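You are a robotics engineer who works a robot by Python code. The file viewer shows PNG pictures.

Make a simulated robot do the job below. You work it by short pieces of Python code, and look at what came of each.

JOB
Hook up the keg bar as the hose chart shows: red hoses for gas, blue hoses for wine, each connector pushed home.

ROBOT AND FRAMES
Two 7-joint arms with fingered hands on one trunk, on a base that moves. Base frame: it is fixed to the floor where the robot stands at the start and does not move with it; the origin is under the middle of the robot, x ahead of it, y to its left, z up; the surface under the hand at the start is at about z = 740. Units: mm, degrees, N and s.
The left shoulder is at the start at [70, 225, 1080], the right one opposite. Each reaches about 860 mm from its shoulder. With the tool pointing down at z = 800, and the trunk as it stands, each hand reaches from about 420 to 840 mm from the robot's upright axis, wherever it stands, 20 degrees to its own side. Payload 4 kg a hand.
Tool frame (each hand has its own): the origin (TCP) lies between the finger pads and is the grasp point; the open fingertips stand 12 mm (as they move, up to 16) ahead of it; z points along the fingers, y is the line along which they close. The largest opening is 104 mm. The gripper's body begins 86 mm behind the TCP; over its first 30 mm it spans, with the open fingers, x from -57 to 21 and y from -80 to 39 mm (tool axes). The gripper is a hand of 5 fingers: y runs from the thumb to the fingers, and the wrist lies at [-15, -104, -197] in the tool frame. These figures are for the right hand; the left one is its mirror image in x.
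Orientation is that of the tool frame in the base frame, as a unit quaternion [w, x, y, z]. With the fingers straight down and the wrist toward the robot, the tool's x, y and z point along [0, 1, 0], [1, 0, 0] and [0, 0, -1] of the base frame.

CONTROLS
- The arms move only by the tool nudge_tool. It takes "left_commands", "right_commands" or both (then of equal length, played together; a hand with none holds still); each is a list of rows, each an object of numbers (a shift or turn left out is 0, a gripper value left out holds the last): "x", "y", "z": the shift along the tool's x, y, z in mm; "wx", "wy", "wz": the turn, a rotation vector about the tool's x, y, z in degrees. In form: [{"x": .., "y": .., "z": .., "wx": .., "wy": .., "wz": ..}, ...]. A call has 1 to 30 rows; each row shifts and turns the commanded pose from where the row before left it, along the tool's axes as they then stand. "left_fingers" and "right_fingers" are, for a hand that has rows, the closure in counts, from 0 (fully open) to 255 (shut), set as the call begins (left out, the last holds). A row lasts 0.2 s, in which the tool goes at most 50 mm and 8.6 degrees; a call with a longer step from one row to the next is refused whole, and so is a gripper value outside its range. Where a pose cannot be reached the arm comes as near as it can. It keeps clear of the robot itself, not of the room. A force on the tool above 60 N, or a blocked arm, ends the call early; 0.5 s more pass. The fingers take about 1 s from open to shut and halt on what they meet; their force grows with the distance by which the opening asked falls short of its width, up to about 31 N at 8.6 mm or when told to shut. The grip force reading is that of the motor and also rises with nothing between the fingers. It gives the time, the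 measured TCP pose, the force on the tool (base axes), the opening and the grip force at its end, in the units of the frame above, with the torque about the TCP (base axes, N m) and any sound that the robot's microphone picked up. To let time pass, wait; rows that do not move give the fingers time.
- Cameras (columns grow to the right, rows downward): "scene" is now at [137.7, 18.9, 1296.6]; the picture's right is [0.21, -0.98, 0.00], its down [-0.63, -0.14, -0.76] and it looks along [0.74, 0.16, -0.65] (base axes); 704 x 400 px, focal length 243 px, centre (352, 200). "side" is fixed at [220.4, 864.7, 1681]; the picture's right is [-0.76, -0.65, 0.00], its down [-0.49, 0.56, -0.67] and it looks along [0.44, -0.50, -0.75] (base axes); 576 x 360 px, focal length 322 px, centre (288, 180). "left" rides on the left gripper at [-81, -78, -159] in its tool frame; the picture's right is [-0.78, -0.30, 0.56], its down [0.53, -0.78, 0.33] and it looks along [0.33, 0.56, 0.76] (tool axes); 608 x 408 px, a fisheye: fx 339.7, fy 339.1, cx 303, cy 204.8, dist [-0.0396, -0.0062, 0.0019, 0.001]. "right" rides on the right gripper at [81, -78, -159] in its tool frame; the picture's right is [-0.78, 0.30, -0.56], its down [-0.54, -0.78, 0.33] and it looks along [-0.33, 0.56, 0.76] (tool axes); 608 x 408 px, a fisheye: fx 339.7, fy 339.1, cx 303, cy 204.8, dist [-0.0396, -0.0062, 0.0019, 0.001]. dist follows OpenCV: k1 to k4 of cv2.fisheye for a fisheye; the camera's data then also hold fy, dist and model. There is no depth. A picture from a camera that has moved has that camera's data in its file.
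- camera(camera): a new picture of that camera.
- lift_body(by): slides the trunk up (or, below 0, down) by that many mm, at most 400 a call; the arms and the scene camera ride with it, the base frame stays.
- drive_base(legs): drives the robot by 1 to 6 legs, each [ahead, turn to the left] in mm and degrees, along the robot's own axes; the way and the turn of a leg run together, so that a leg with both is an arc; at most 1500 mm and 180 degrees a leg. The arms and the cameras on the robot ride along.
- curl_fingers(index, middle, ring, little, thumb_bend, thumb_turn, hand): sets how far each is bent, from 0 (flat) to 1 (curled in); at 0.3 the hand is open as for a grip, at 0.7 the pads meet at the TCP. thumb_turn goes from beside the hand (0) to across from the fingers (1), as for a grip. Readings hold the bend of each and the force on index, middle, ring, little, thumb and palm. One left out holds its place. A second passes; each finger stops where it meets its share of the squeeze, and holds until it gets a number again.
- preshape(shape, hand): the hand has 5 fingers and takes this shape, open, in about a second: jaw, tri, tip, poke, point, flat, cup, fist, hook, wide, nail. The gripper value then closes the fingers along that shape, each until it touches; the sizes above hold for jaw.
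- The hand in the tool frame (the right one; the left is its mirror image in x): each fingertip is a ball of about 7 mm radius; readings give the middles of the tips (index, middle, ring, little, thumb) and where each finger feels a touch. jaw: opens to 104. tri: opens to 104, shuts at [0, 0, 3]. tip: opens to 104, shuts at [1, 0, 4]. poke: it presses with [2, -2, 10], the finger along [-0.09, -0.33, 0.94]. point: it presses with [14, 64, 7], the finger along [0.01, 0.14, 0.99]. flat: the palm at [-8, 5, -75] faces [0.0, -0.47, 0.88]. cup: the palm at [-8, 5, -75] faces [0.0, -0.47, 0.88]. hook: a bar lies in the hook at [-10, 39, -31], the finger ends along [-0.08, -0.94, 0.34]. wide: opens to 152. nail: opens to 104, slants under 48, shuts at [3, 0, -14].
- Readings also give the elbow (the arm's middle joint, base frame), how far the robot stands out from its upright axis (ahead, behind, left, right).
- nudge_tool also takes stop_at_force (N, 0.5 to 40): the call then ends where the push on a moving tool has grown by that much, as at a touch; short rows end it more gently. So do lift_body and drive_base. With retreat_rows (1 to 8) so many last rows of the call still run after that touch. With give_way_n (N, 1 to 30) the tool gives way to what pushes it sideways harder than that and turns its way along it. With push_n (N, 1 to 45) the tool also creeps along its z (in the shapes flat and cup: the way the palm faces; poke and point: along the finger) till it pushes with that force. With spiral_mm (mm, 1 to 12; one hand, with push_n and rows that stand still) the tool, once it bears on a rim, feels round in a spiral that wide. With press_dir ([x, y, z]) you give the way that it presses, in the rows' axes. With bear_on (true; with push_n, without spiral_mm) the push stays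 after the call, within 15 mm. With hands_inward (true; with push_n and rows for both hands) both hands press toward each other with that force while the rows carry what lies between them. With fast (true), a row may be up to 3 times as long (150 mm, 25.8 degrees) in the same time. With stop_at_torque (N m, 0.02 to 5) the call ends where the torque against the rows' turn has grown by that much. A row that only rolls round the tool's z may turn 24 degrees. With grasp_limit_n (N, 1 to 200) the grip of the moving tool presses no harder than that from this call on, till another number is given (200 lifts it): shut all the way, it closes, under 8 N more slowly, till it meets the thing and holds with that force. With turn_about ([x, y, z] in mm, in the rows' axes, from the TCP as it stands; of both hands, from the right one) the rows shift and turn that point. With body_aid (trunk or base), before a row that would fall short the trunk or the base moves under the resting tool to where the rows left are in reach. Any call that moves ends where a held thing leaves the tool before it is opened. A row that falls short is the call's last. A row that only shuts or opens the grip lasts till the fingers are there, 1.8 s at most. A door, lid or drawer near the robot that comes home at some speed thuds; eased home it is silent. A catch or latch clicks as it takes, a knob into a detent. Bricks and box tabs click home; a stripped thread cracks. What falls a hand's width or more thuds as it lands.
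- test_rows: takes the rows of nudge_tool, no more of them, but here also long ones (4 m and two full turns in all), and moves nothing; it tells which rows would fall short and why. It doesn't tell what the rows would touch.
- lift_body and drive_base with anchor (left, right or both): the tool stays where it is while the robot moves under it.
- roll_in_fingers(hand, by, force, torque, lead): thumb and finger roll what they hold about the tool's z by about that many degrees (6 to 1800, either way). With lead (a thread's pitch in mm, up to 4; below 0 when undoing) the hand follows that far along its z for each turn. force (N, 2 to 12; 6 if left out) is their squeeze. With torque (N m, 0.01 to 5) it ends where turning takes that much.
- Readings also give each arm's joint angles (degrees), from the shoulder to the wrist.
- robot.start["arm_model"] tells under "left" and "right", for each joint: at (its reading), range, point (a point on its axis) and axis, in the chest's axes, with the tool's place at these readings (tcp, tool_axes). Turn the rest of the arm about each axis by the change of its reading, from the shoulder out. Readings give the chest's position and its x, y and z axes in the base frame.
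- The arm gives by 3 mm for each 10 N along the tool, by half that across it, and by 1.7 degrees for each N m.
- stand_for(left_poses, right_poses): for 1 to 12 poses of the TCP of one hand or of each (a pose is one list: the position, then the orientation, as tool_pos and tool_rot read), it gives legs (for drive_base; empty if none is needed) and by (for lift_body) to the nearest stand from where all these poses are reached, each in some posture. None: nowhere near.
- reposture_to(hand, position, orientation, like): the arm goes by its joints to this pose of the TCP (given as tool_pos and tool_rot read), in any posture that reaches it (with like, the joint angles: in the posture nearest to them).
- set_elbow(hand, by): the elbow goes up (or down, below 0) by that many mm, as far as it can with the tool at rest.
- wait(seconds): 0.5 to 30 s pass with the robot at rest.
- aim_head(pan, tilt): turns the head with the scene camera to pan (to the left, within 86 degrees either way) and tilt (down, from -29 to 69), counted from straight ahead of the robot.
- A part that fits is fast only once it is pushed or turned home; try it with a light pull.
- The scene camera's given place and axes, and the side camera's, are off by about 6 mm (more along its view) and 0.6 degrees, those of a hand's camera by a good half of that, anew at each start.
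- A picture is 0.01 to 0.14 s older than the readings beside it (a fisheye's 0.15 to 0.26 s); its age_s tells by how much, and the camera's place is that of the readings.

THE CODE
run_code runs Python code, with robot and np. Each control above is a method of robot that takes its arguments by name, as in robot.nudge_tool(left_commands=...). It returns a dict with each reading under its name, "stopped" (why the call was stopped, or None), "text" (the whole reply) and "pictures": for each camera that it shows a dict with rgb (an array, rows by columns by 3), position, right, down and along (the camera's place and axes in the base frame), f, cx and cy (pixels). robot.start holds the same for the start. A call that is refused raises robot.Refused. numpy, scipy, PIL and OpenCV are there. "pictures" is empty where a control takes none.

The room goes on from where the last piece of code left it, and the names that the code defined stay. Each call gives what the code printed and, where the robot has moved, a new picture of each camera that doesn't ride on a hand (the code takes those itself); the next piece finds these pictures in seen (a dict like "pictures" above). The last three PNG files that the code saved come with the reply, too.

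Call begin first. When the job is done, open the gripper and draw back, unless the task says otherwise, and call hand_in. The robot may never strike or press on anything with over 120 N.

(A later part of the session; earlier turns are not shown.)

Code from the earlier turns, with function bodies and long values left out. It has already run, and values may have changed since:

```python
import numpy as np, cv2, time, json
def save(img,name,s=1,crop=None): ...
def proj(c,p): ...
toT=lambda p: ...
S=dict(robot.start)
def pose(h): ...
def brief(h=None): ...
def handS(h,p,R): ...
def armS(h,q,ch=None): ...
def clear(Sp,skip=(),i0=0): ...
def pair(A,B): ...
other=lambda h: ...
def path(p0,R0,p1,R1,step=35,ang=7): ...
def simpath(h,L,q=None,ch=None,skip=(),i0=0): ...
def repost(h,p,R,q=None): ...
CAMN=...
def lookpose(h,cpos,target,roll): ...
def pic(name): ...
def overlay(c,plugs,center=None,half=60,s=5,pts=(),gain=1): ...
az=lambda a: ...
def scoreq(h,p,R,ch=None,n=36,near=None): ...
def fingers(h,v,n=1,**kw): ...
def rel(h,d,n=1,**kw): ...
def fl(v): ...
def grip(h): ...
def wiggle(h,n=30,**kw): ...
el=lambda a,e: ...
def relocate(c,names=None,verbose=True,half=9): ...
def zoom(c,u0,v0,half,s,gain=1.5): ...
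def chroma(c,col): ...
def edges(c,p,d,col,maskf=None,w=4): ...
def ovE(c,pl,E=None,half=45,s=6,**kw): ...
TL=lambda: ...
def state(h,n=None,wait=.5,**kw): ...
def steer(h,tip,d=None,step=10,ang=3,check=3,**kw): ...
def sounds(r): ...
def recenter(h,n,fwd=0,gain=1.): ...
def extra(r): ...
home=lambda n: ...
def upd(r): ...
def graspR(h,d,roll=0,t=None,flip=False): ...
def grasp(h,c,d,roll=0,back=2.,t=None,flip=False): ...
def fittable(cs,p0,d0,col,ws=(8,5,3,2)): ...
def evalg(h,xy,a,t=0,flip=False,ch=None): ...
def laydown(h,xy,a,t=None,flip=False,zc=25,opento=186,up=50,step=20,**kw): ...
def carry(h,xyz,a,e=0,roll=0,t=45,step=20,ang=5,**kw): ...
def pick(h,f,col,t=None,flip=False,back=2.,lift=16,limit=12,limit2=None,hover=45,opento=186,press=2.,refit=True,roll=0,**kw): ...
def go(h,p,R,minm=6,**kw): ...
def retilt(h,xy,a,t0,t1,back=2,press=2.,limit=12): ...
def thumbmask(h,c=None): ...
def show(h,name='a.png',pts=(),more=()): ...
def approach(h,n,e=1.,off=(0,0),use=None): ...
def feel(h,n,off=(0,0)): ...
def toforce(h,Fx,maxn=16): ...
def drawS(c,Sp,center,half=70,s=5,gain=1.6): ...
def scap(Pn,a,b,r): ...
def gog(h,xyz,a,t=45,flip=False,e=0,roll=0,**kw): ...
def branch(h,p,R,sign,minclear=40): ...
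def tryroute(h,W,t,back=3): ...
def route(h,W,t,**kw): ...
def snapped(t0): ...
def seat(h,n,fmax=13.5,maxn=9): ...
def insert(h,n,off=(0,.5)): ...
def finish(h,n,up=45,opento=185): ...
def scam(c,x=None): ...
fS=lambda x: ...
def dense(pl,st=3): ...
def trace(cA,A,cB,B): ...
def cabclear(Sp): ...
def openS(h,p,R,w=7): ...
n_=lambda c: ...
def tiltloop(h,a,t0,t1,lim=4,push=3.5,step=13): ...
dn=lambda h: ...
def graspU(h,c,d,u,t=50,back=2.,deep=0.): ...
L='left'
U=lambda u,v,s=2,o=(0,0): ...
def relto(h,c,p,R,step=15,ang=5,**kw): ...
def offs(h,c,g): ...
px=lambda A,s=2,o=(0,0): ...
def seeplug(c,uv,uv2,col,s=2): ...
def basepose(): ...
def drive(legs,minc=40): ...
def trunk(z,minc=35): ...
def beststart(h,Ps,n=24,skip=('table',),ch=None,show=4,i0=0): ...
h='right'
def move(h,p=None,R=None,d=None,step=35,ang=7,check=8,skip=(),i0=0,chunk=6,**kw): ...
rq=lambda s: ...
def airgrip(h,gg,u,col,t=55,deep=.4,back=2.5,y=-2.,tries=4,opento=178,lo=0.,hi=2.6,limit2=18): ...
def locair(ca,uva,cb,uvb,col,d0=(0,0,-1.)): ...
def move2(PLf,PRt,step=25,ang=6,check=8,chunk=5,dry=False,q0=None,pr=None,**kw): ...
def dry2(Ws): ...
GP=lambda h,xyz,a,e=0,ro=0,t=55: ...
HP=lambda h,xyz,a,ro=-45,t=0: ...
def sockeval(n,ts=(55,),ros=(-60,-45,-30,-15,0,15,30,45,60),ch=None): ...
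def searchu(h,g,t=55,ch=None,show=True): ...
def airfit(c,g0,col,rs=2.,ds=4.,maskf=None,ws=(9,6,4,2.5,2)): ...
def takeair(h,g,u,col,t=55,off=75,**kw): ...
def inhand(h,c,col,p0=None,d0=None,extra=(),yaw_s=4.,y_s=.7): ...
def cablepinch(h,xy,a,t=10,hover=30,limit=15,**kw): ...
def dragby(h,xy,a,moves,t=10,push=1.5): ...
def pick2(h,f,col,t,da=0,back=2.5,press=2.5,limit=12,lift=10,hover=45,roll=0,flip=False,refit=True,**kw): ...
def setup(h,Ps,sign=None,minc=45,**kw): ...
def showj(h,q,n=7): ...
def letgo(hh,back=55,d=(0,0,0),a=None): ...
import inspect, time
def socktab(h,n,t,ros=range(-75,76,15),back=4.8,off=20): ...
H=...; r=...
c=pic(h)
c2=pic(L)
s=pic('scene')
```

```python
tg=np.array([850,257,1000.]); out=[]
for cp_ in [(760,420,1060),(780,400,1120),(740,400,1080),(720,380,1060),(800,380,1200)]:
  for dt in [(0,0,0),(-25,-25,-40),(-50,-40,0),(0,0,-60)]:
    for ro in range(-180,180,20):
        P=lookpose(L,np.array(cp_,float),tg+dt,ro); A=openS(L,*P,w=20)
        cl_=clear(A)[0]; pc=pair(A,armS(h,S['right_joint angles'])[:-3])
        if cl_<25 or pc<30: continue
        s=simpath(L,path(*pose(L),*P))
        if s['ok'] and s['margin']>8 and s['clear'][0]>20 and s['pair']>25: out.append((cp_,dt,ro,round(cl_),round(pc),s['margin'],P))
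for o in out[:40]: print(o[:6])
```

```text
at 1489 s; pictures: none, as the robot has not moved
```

```python
def viewsearch(hh,tg,cands,minpair=30,n=10):
    out=[]; AO=armS(other(hh),S[other(hh)+'_joint angles'])[:-3]
    for lab,P in cands:
        A=openS(hh,*P,w=20); cl_=clear(A)[0]; pc=pair(A,AO)
        if cl_<25 or pc<minpair: continue
        cp_=P[0]+P[1]@CAMN[hh][0]; C=P[1]@CAMN[hh][1]; v=C.T@(tg-cp_); d=np.linalg.norm(v); th=np.arccos(v[2]/d); uv=np.array([303,205])+340*th*v[:2]/np.linalg.norm(v[:2])
        if not(20<uv[0]<590 and 20<uv[1]<390): continue
        w=(tg-cp_)/d; B=A[:18]; s_=(B[:,:3]-cp_)@w; occ=(np.linalg.norm(B[:,:3]-cp_-s_[:,None]*w,axis=1)-B[:,3]).min()
        if occ<12: continue
        out.append((d,lab,P,uv.round(),round(cl_),round(pc),w.round(2)))
    out.sort(key=lambda o:o[0]); res=[]
    for o in out[:60]:
        s=simpath(hh,path(*pose(hh),*o[2]))
        if s['ok'] and s['margin']>8 and s['clear'][0]>20 and s['pair']>minpair: res.append(o); print(round(o[0]),o[1],o[3:],s['margin'])
        if len(res)>=n: break
    return res
cands=[((x,y,z,a,ro,t),HP(L,(x,y,z),a,ro,t)) for x in(720,780,840) for y in(340,400) for z in(1040,1100,1180) for a in(0,30,60) for ro in(-60,-35,-10) for t in(0,25,50)]
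res=viewsearch(L,tg,cands)
```

```text
213 (840, 340, 1100, 30, -60, 50) (array([528., 258.]), 28, 46, array([ 0.9, -0.3, -0.2])) 25
217 (840, 340, 1100, 60, -60, 25) (array([524., 288.]), 31, 39, array([ 0.9, -0.1, -0.4])) 24
229 (780, 340, 1100, 60, -60, 50) (array([541., 228.]), 25, 59, array([ 1. ,  0.1, -0.2])) 18
233 (840, 340, 1100, 30, -35, 50) (array([492., 185.]), 30, 31, array([ 0.9, -0.3, -0.4])) 37
241 (840, 340, 1100, 60, -35, 25) (array([498., 227.]), 30, 43, array([ 0.8, -0.1, -0.6])) 42
250 (780, 340, 1100, 60, -35, 50) (array([492., 156.]), 62, 42, array([ 0.9,  0.1, -0.3])) 36
251 (780, 400, 1100, 60, -35, 50) (array([517.,  74.]), 32, 83, array([ 0.9, -0.1, -0.3])) 39
260 (840, 340, 1180, 60, -60, 25) (array([584., 367.]), 48, 79, array([ 0.8, -0.1, -0.6])) 33
264 (780, 400, 1100, 60, -10, 50) (array([429.,  27.]), 28, 64, array([ 0.9, -0.1, -0.5])) 45
268 (840, 340, 1180, 60, -10, 50) (array([554., 128.]), 39, 44, array([ 0.6,  0.1, -0.8])) 39
at 1489 s; pictures: none, as the robot has not moved
```

```python
P=HP(L,(780,400,1100),60,-35,50); move(L,*P); upd(robot.wait(seconds=.6)); c2=pic(L); u_=proj(c2,tg); print(u_)
save(c2,'a.png',1.5); im=overlay(c2,[home('W1')],center=tg,half=55,s=8,gain=2); save(im,'b.png')
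s=pic('side'); im=overlay(s,[home('W1')],center=tg,half=30,s=14,gain=2); save(im,'c.png')
```

```text
[508.4  78.9]
at 1493 s; pictures: scene, side, a.png, b.png, c.png
```

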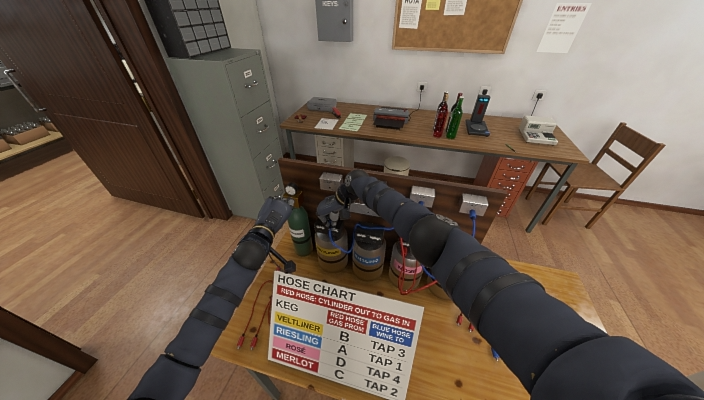

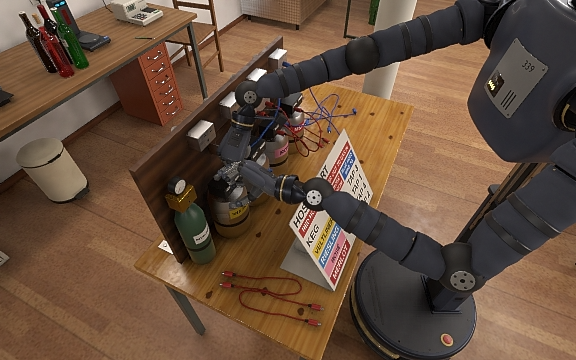

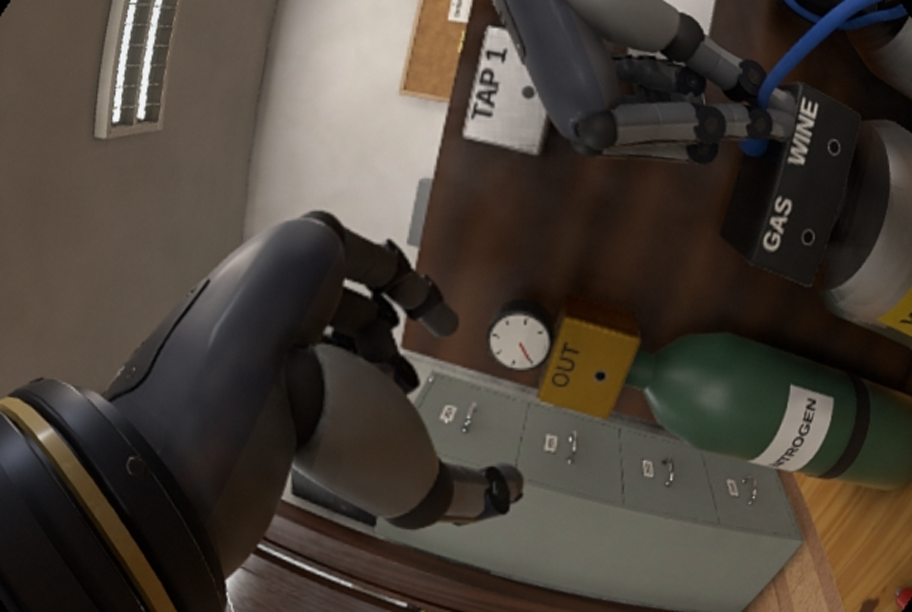

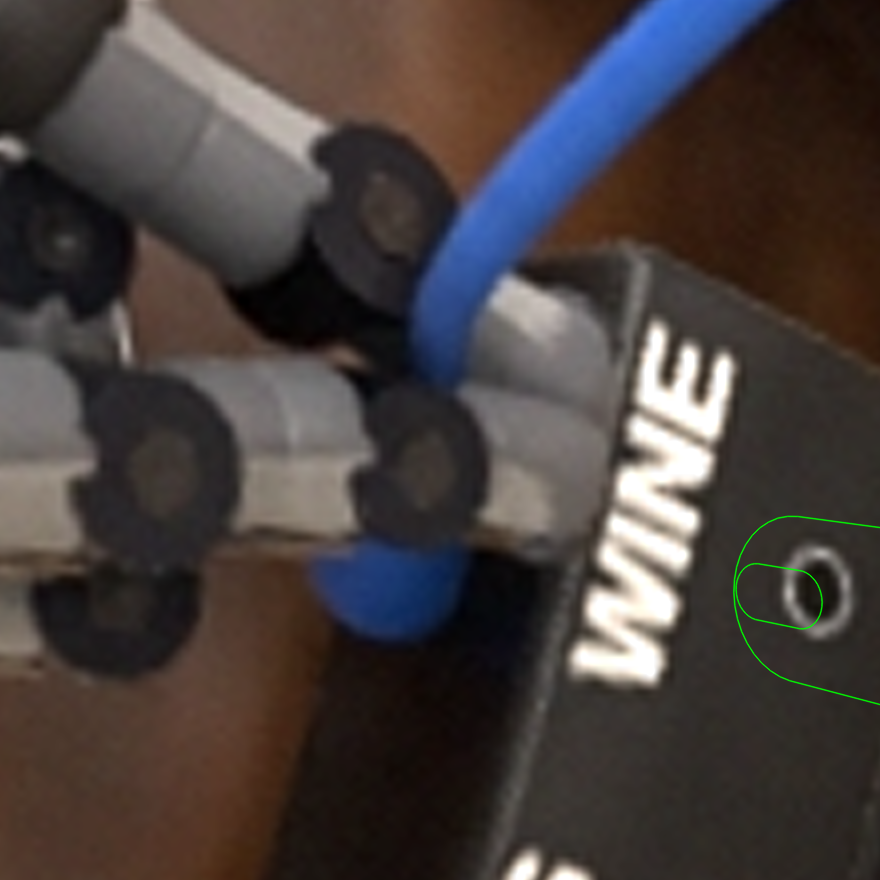

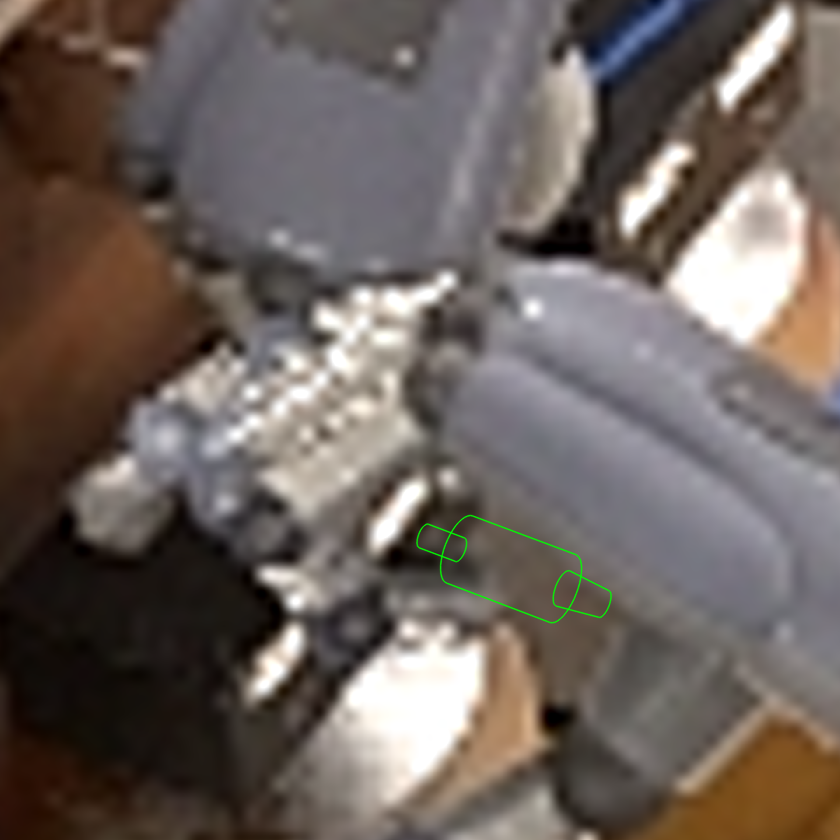

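```python
cOUT_L=c2; cOUT_R=c
move(L,*HP(L,(660,420,1280),20,-30,15),step=40)
print(pose(h)[1].round(2))
r=move(h,d=(-35,0,25),step=8,check=5,i0=3); upd(robot.wait(seconds=.4)); c=pic(h); save(c,'a.png',1.5); c2=pic(L); save(c2,'b.png',1.5); grip(h)
```

```text
[[-1.  -0.1  0.1]
 [-0.1  1.  -0.1]
 [-0.1 -0.1 -1. ]]
Traceback (most recent call last):
  File "code239", line 4, in <module>
    r=move(h,d=(-35,0,25),step=8,check=5,i0=3); upd(robot.wait(seconds=.4)); c=pic(h); save(c,'a.png',1.5); c2=pic(L); save(c2,'b.png',1.5); grip(h)
                                                    ~~~~~~~~~~^^^^^^^^^^^^
Refused: 0.4 is not a number from 0.5 to 30
at 1499 s; pictures: scene, side
```

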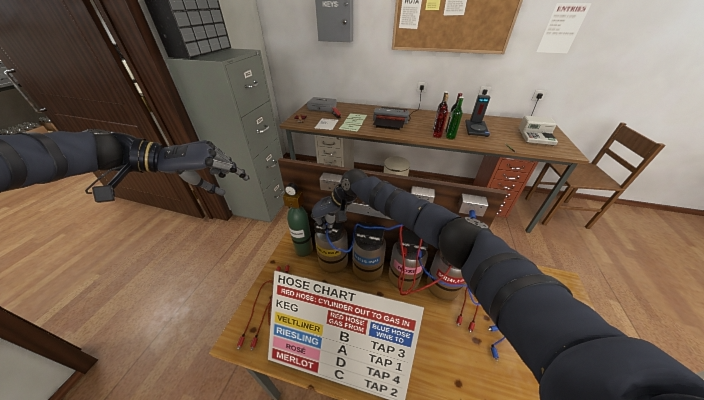

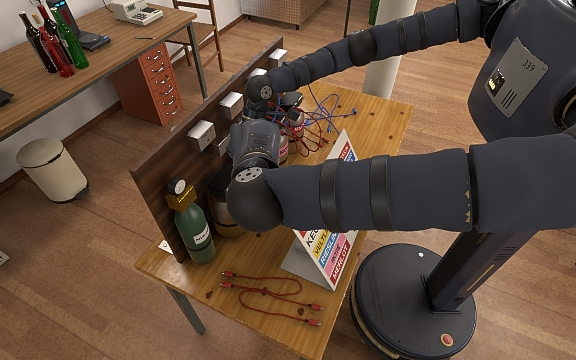

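```python
c=pic(h); save(c,'a.png',1.5); c2=pic(L); save(c2,'b.png',1.5); grip(h); save(overlay(c2,[home('W1')],center=pose(h)[0],half=45,s=8,gain=2),'c.png')
```

```text
right t 1499.2 gap 0.0 [0.1, 0.0, 0.0, 0.0, 0.0, 0.0] tips [[2.0, 2.8, 4.1], [-9.1, -3.6, -57.8], [-0.5, -4.2, 4.3]] touch [[3.7, 3.0, 3.5], None, None, None, [1.9, -10.8, 4.0]]
at 1499 s; pictures: a.png, b.png, c.png
```

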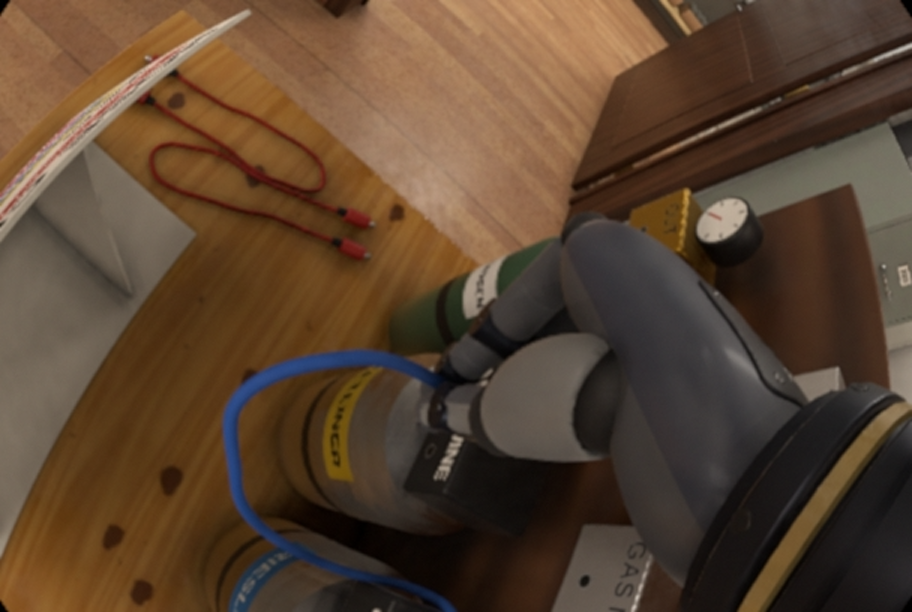

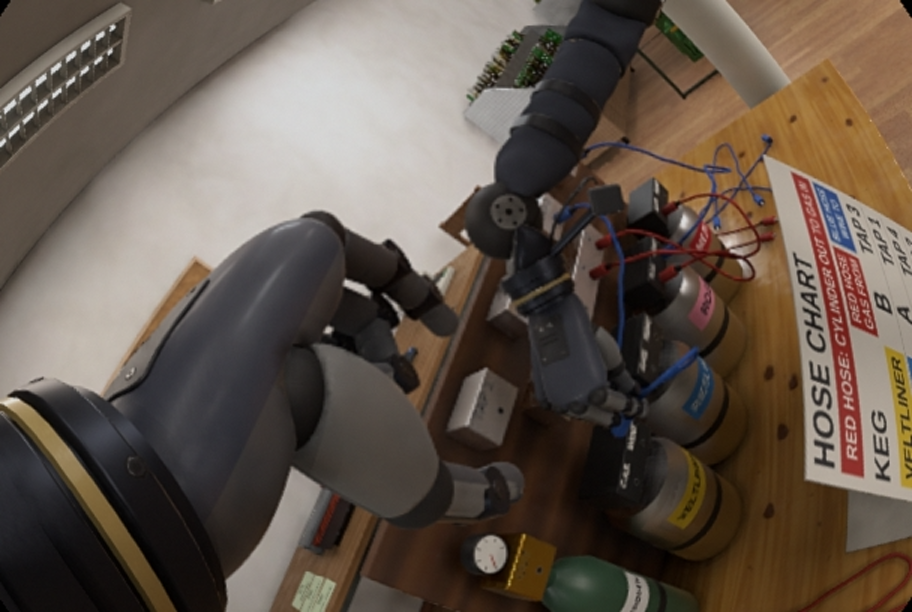

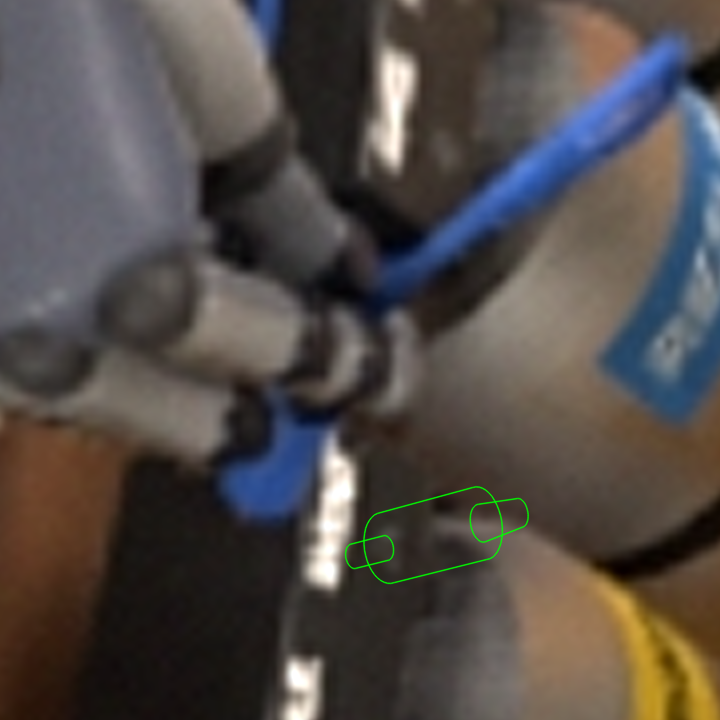

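```python
r=upd(robot.lift_body(by=55)); print(basepose())
for P in [HP(h,(720,170,1230),-45,0,-10),HP(h,(720,150,1230),-60,0,-20),HP(h,(740,120,1230),-70,0,-25),HP(h,(740,120,1230),-70,-20,-25)]:
    print(simpath(h,path(*pose(h),*P)))
c2=pic(L); save(c2,'b.png',1.5)
```

```text
(np.float64(172.62719707173702), np.float64(1.6158066578865573), 25.338016241271173, np.float64(1436.2))
{'ok': True, 'clear': (58.2, 'taps', 7), 'self': 160, 'pair': 203, 'margin': 39, 'q': array([ 70.9,  39.5, -67.8, 105.4,  59.5, -69.6,  46.6])}
{'ok': True, 'clear': (55.6, 'taps', 7), 'self': 159, 'pair': 215, 'margin': 32, 'q': array([ 65.2,  44.7, -63.5, 111.5,  54.4, -68.6,  64.7])}
{'ok': True, 'clear': (52.8, 'taps', 7), 'self': 158, 'pair': 219, 'margin': 30, 'q': array([ 60.9,  50.1, -59.9, 114. ,  51.4, -66.9,  73.4])}
{'ok': True, 'clear': (53.9, 'taps', 7), 'self': 159, 'pair': 225, 'margin': 20, 'q': array([ 42.8,  50.1, -49.7, 123.6,  22.9, -60.2,  75.5])}
at 1500 s; pictures: scene, side, b.png
```

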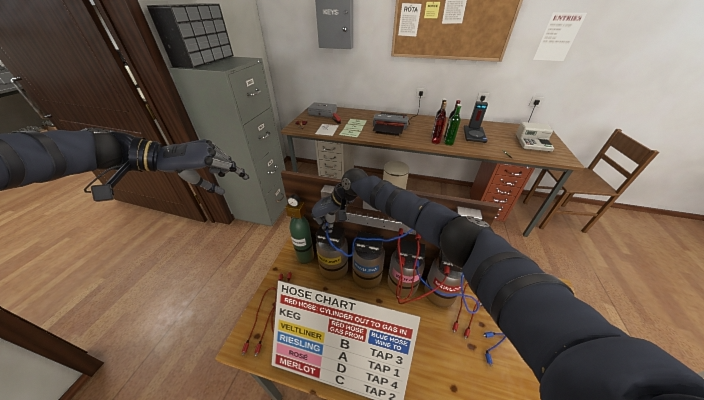

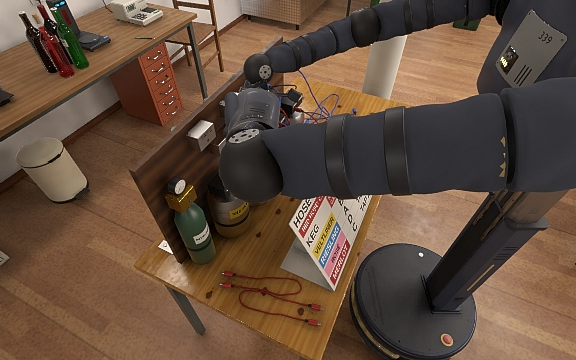

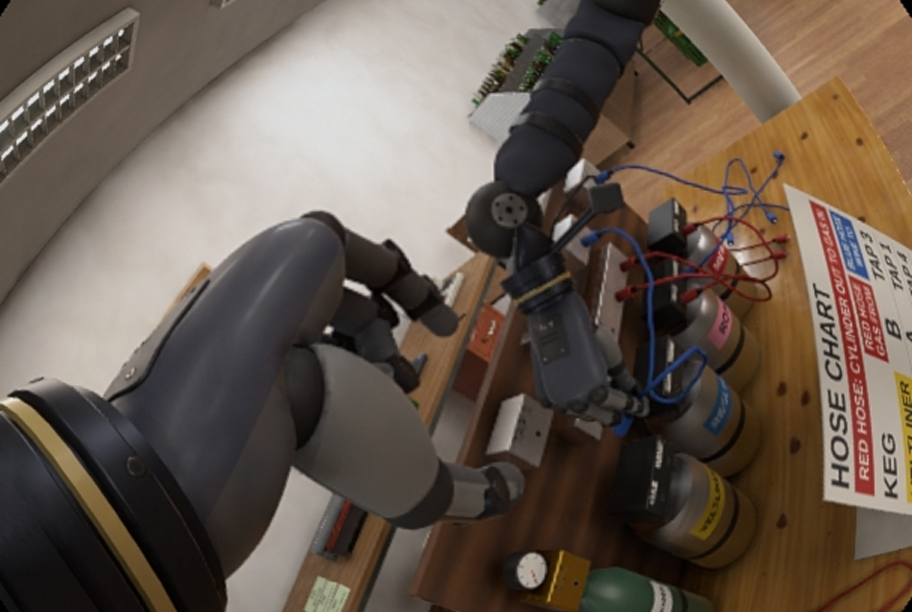

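```python
move(L,*HP(L,(660,420,1300),35,-35,10),step=40)
move(h,*HP(h,(740,130,1230),-55,0,-10),step=15,ang=4); upd(robot.wait(seconds=1)); cr=pic(h); cl=pic(L); cs=scam(pic('scene')); save(cr,'a.png',1.5); save(cl,'b.png',1.5); save(cs,'c.png',4,crop=(260,130,480,310)); grip(h)
```

```text
right t 1507.0 gap 0.0 [0.1, 0.0, 0.1, 0.0, 0.1, 0.1] tips [[2.0, 2.8, 4.1], [-9.1, -3.6, -57.8], [-0.5, -4.2, 4.3]] touch [[3.7, 3.0, 3.5], None, None, None, [1.9, -10.8, 4.0]]
at 1507 s; pictures: scene, side, a.png, b.png, c.png
```

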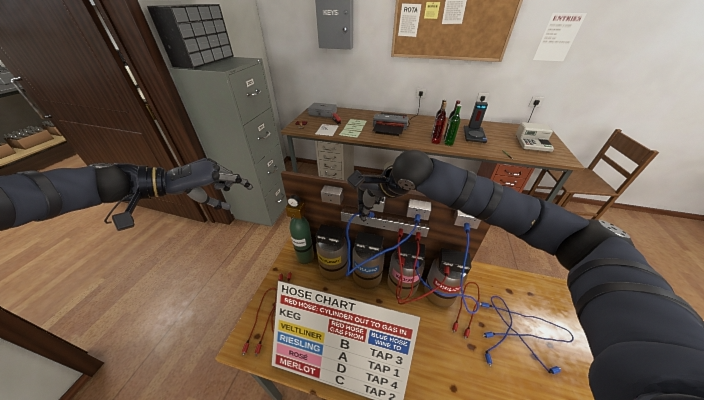

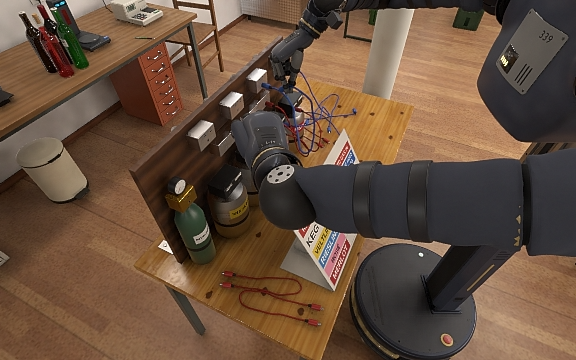

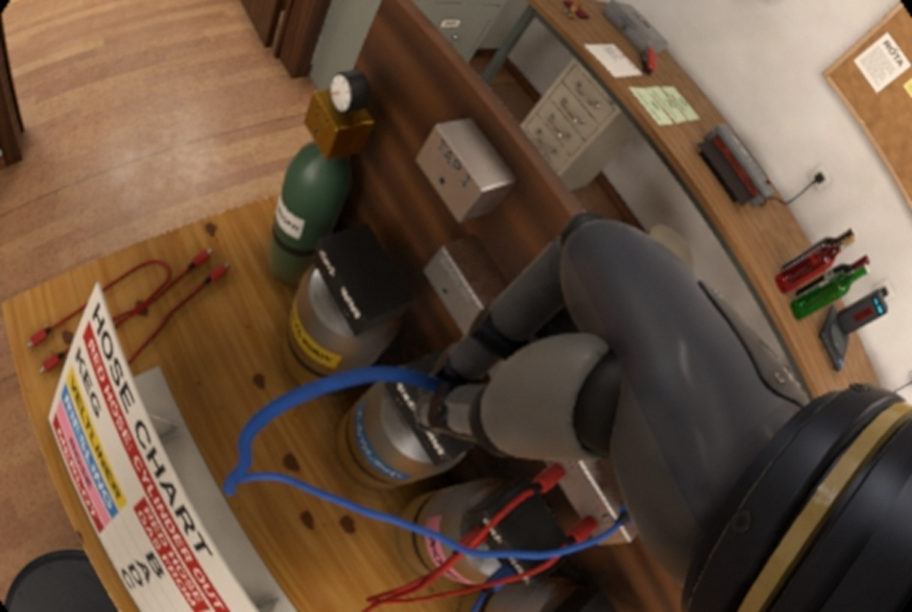

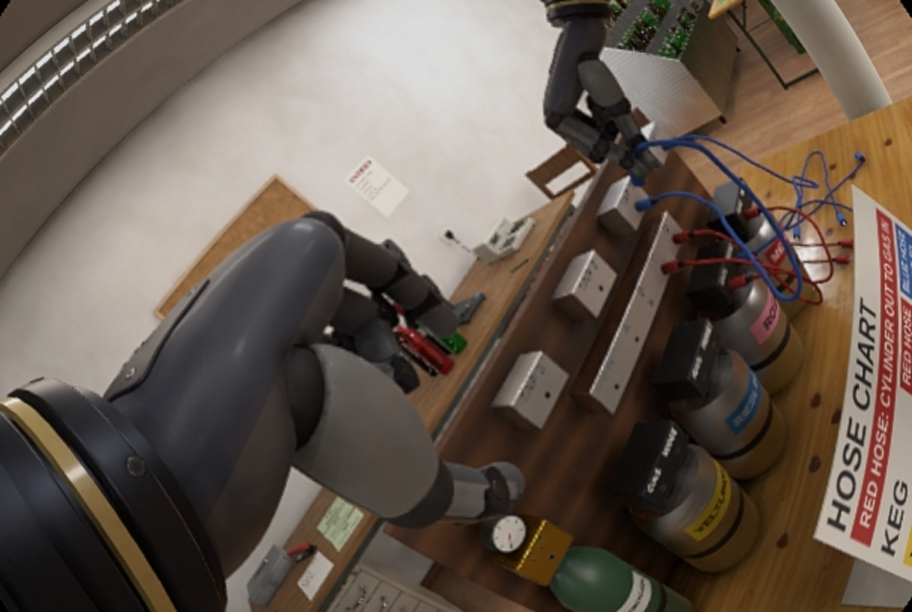

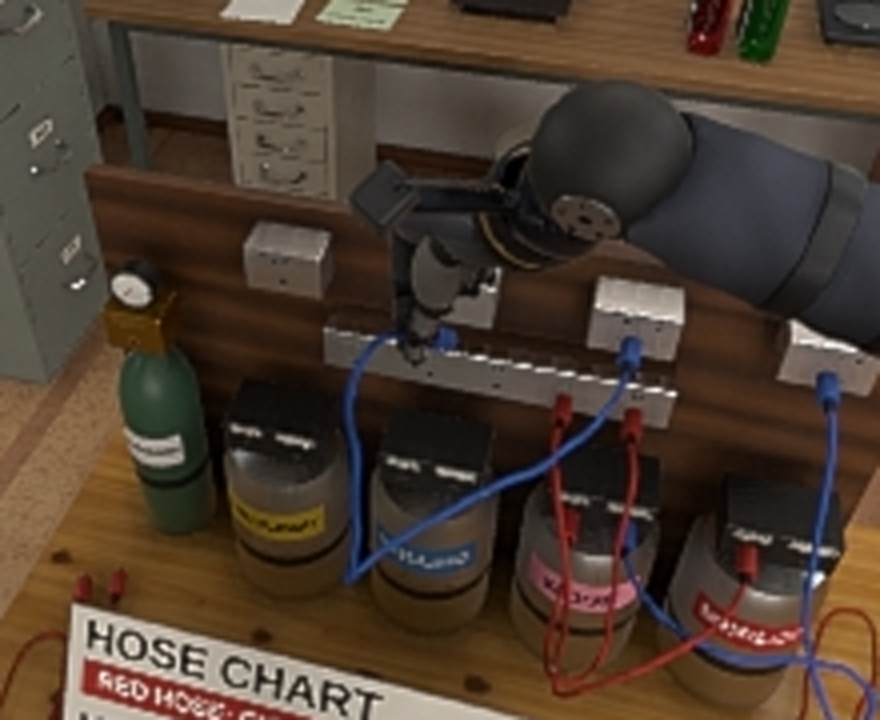

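```python
A_=[U(u,v,1.5) for u,v in [(440,383),(410,375),(375,373),(340,380),(300,396),(265,415),(246,438),(243,462),(232,485),(228,492),(240,480),(270,477),(310,488),(360,510),(410,528),(460,548),(510,556),(560,552),(600,538),(625,518)]]
B_=[U(u,v,4,(260,130)) for u,v in [(400,335),(372,347),(355,375),(349,410),(354,450),(358,490),(357,540),(352,578),(375,566),(430,525),(490,490),(545,465),(590,432),(620,395),(630,370)]]
C_=[U(u,v,1.5) for u,v in [(638,150),(655,143),(680,142),(705,152),(735,178),(765,212),(790,252),(801,285),(793,299),(778,292),(755,263),(728,226),(700,203),(675,196),(655,201)]]
T1_=trace(cr,A_,cs,B_); T2_=trace(cl,C_,cs,B_); print(T1_[::4].round()); print(T2_[::4].round())
```

```text
[[ 742.  137. 1237.]
 [ 734.  141. 1241.]
 [ 725.  146. 1244.]
 [ 716.  150. 1247.]
 [ 709.  152. 1244.]
 [ 701.  154. 1242.]
 [ 692.  154. 1245.]
 [ 681.  151. 1257.]
 [ 672.  149. 1266.]
 [ 670.  151. 1235.]
 [ 667.  148. 1206.]
 [ 660.  144. 1181.]
 [ 665.  146. 1162.]
 [ 688.  149. 1044.]
 [ 702.  140. 1041.]
 [ 714.  128. 1048.]
 [ 721.  115. 1060.]
 [ 728.  102. 1072.]
 [ 736.   90. 1078.]
 [ 744.   78. 1085.]
 [ 751.   66. 1092.]
 [ 759.   54. 1096.]
 [ 768.   40. 1100.]
 [ 779.   29. 1102.]
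 [ 789.   18. 1107.]
 [ 805.    8. 1107.]
 [ 818.   -2. 1113.]
 [ 837.  -10. 1113.]
 [ 857.  -17. 1114.]
 [ 881.  -22. 1109.]]
[[ 727.  139. 1248.]
 [ 695.  152. 1248.]
 [ 678.  153. 1239.]
 [ 669.  150. 1222.]
 [ 665.  147. 1202.]
 [ 663.  145. 1181.]
 [ 660.  144. 1160.]
 [ 659.  144. 1137.]
 [ 657.  146. 1113.]
 [ 659.  148. 1089.]
 [ 666.  151. 1066.]
 [ 691.  141. 1051.]
 [ 710.  122. 1061.]
 [ 724.  104. 1074.]
 [ 738.   82. 1087.]
 [ 758.   54. 1097.]
 [ 789.   20. 1104.]
 [ 824.   -4. 1112.]
 [ 868.  -19. 1115.]]
at 1507 s; pictures: none, as the robot has not moved
```

```python
cpt=np.array([664,146,1192.]); dcab=np.array([-.12,-.05,-1]); dcab/=np.linalg.norm(dcab)
for a in (80,100,120,140):
    P=graspU(L,cpt,dcab,az(a),t=0,back=0,deep=15.3); P0=(P[0]+az(a)*70,P[1])
    s=simpath(L,path(*pose(L),*P0)); s2=simpath(L,path(*P0,*P),q=s['q']); print(a,s,s2)
```

```text
80 {'ok': True, 'clear': (125.7, 'chart', 16), 'self': 174, 'pair': 77, 'margin': 9, 'q': array([  84.4,   18.6, -136.6,   64.5,   51.7,   61.7,  133.9])} {'ok': True, 'clear': (124.8, 'chart', 13), 'self': 171, 'pair': 39, 'margin': 12, 'q': array([  84.1,   17. , -132.8,   74.4,   55.8,   52. ,  125.7])}
100 {'ok': True, 'clear': (125.4, 'chart', 8), 'self': 197, 'pair': 91, 'margin': 12, 'q': array([  80.8,   34.6, -124.1,   91.4,   69.9,   35.9,  104. ])} {'ok': True, 'clear': (125.8, 'chart', 8), 'self': 184, 'pair': 44, 'margin': 27, 'q': array([  75.1,   28.9, -116.1,   93.1,   80.4,   28.7,   90.2])}
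120 {'ok': True, 'clear': (128.2, 'chart', 7), 'self': 189, 'pair': 102, 'margin': 12, 'q': array([  61. ,   43.6, -101.2,  110. ,  120.1,   29.4,   38.7])} {'ok': True, 'clear': (127.9, 'chart', 7), 'self': 177, 'pair': 45, 'margin': 33, 'q': array([  62.8,   31.7, -102.8,  105.3,  130.9,   34.6,   30.4])}
140 {'ok': True, 'clear': (136.3, 'chart', 7), 'self': 117, 'pair': 110, 'margin': 13, 'q': array([ 45.4,  38.2, -90.6, 120.2, 139.3,  55.6,   6. ])} {'ok': True, 'clear': (129.9, 'chart', 7), 'self': 126, 'pair': 47, 'margin': 20, 'q': array([ 47.9,  26.1, -89.7, 110.4, 143.8,  56.7,   3.2])}
at 1507 s; pictures: none, as the robot has not moved
```

```python
a=115; P=graspU(L,cpt,dcab,az(a),t=0,back=0,deep=15.3); P0=(P[0]+az(a)*70,P[1])
fingers(L,110,1); move(L,*P0); upd(robot.wait(seconds=.6)); brief(L); cl=pic(L); cr=pic(h)
def drawP(c,Pn,s=1.5,col=(0,255,0)):
    im=cv2.resize(np.ascontiguousarray(c['rgb']).astype(np.uint8),None,fx=s,fy=s,interpolation=cv2.INTER_CUBIC)
    for p in Pn:
        u=(np.array(proj(c,np.array(p,float)))+.5)*s-.5; cv2.circle(im,(int(u[0]),int(u[1])),3,col,1)
    return im
save(drawP(cl,list(T2_[:44:2])+[cpt]),'a.png'); save(drawP(cr,list(T2_[:44:2])+[cpt]),'b.png')
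```

```text
left p [ 638.7  199.2 1193.9] F [-0.   0.3 -0.4] gap 60.3 ff [0.0, 0.0, 0.0, 0.0, 0.0, 0.0] q [49, 44, -84, 106, 107, 14, 45] el [ 216.  510. 1275.]
at 1513 s; pictures: scene, side, a.png, b.png
```

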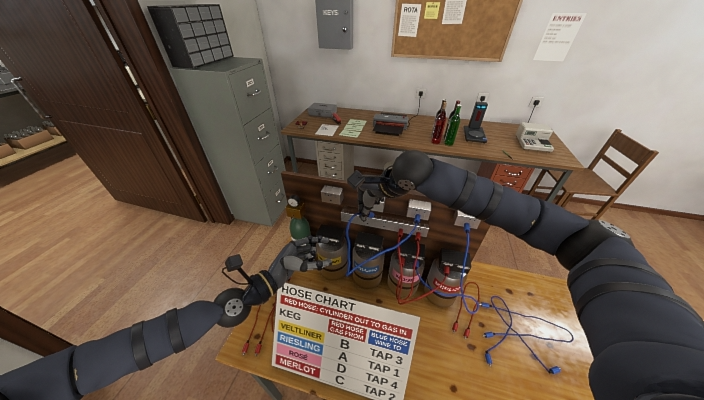

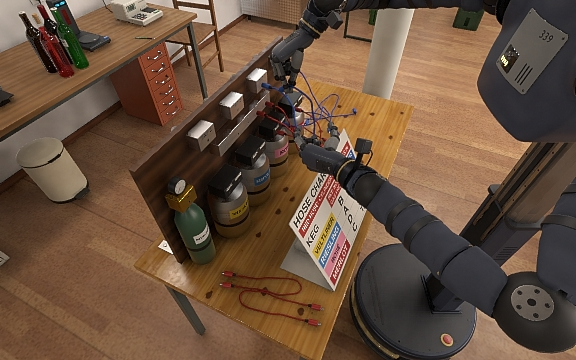

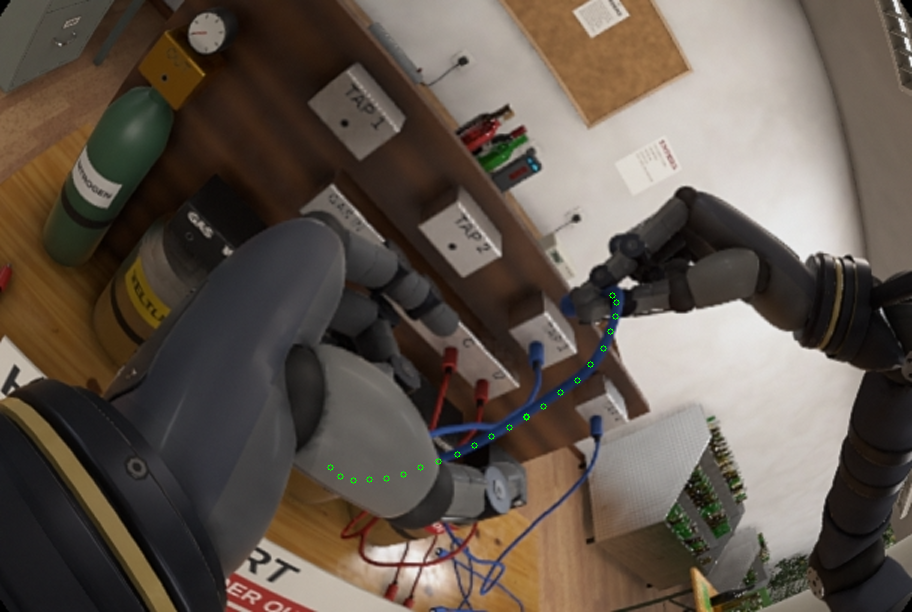

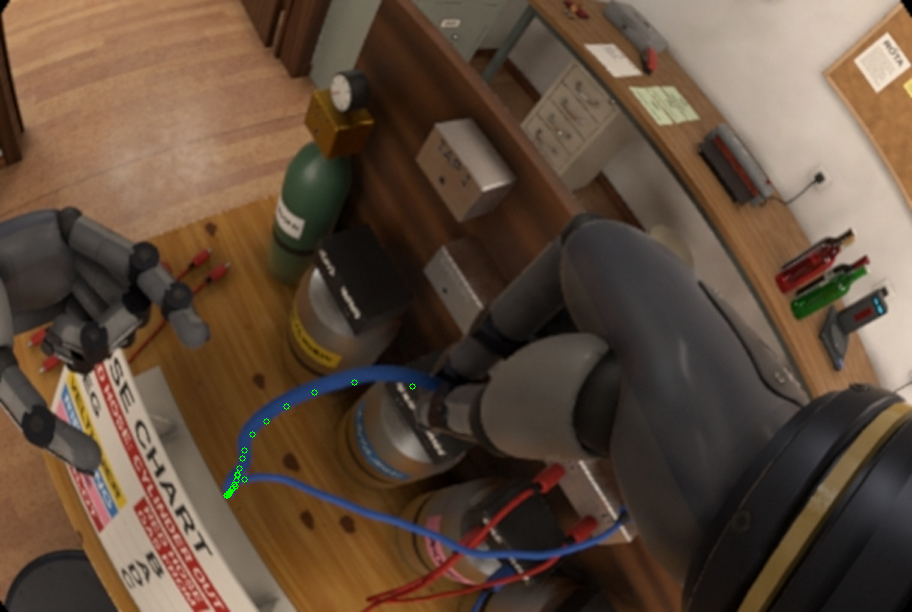

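```python
move(L,*P,step=15); fingers(L,255,7,grasp_limit_n=15); grip(L); cl=pic(L); cr=pic(h); save(cl,'a.png',1.5); save(cr,'b.png',1.5)
for Q in [HP(L,(690,215,1225),110,0,-45),HP(L,(700,225,1235),100,0,-35),HP(L,(700,225,1235),90,-20,-30),HP(L,(710,225,1235),70,-30,-20)]:
    print(simpath(L,path(*pose(L),*Q)))
```

```text
left t 1518.5 gap 0.3 [0.0, 0.0, 0.1, 0.1, 0.0, 0.0] tips [[-3.1, 0.7, 3.1], [8.6, -3.4, -57.2], [2.2, -5.7, 3.7]] touch [[-3.7, 8.8, 11.6], None, None, None, [-4.0, -10.3, 12.2]]
{'ok': True, 'clear': (138.5, 'chart', 8), 'self': 160, 'pair': 45, 'margin': 1, 'q': array([ 117.9,   19. , -143.8,  105.5,  163. ,   16.5,   18. ])}
{'ok': True, 'clear': (138.0, 'chart', 8), 'self': 152, 'pair': 44, 'margin': 1, 'q': array([ 120.8,   16.4, -143.8,   98. ,  162.8,    1.6,   10.2])}
{'ok': True, 'clear': (136.7, 'chart', 8), 'self': 177, 'pair': 43, 'margin': 11, 'q': array([ 112.3,   25.9, -136.1,  103.3,  149.6,   15.4,   -6.4])}
{'ok': True, 'clear': (134.8, 'chart', 8), 'self': 177, 'pair': 41, 'margin': 41, 'q': array([ 83.7,  37.2, -98.6,  95.6, 100.7,  -9. ,   0.7])}
at 1518 s; pictures: scene, side, a.png, b.png
```

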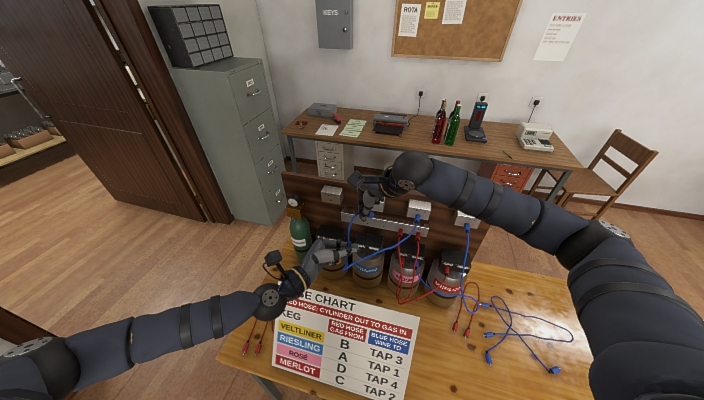

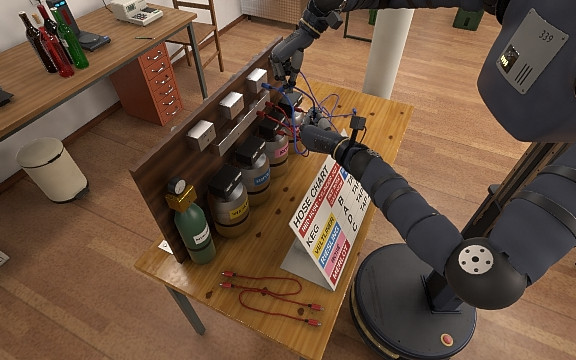

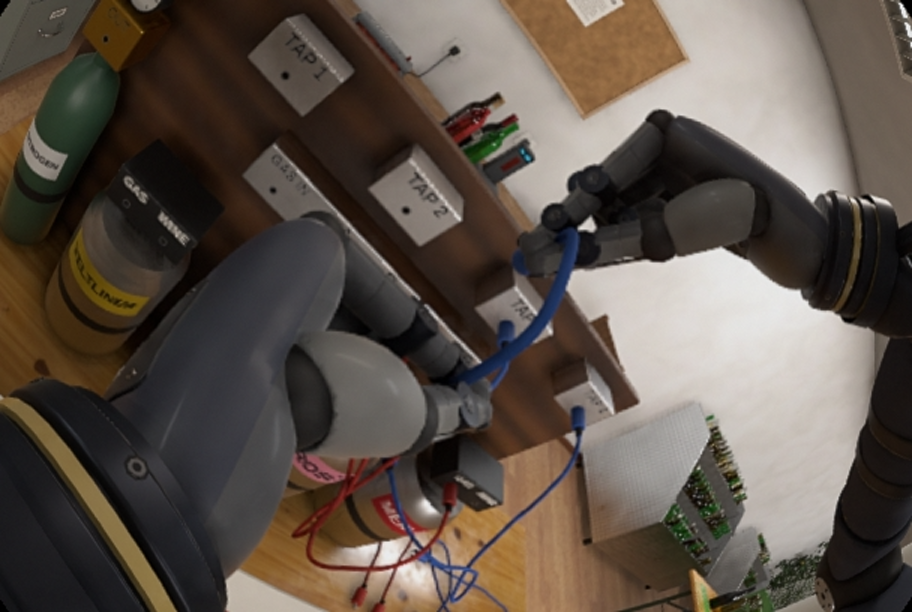

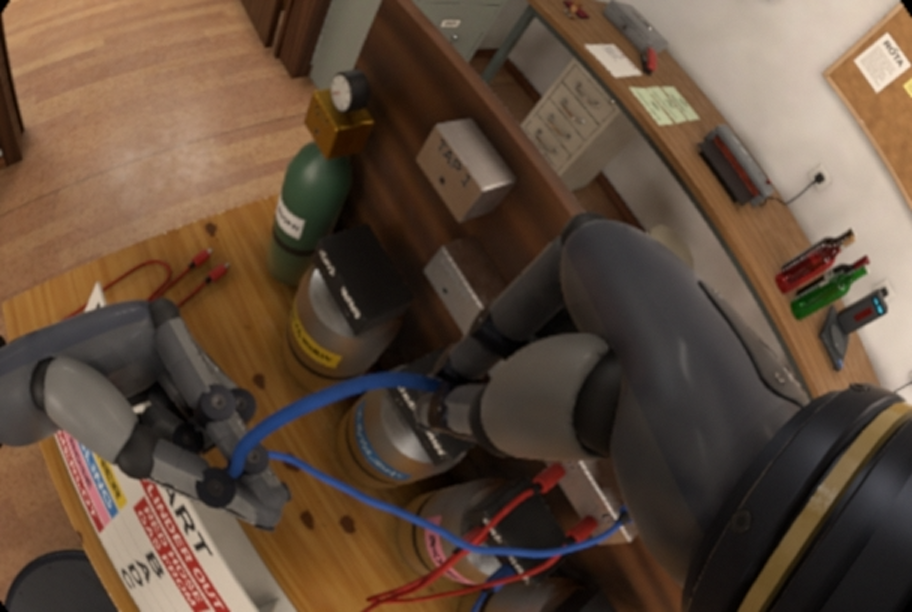

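```python
move(L,*HP(L,(715,222,1245),65,-30,-15),step=15,ang=5); cr=pic(h); save(cr,'a.png',1.5); print(toT(S['left_force']),toT(S['right_force']))
fingers(h,120,5); p_,R_=pose(h); r=move(h,p_-R_[:,2]*60+[0,-30,0],step=15,stop_at_force=3); upd(robot.wait(seconds=1)); cr=pic(h); cl=pic(L); save(cr,'b.png',1.5); save(cl,'c.png',1.5); brief()
```

```text
[ 1.  -0.8  0. ] [-0.4 -0.2  0.2]
left p [ 715.4  221.8 1245.4] F [-0.4 -0.4 -0.7] gap 0.3 ff [0.0, 0.1, 0.1, 0.1, 0.0, 0.0] q [84, 36, -96, 95, 99, -13, -1] el [ 312.  514. 1406.]
right p [ 748.    91.6 1289.2] F [-0.5 -0.1 -0.4] gap 54.9 ff [0.0, 0.1, 0.1, 0.1, 0.1, 0.1] q [72, 50, -60, 110, 64, -77, 49] el [ 631. -296. 1378.]
at 1530 s; pictures: scene, side, a.png, b.png, c.png
```

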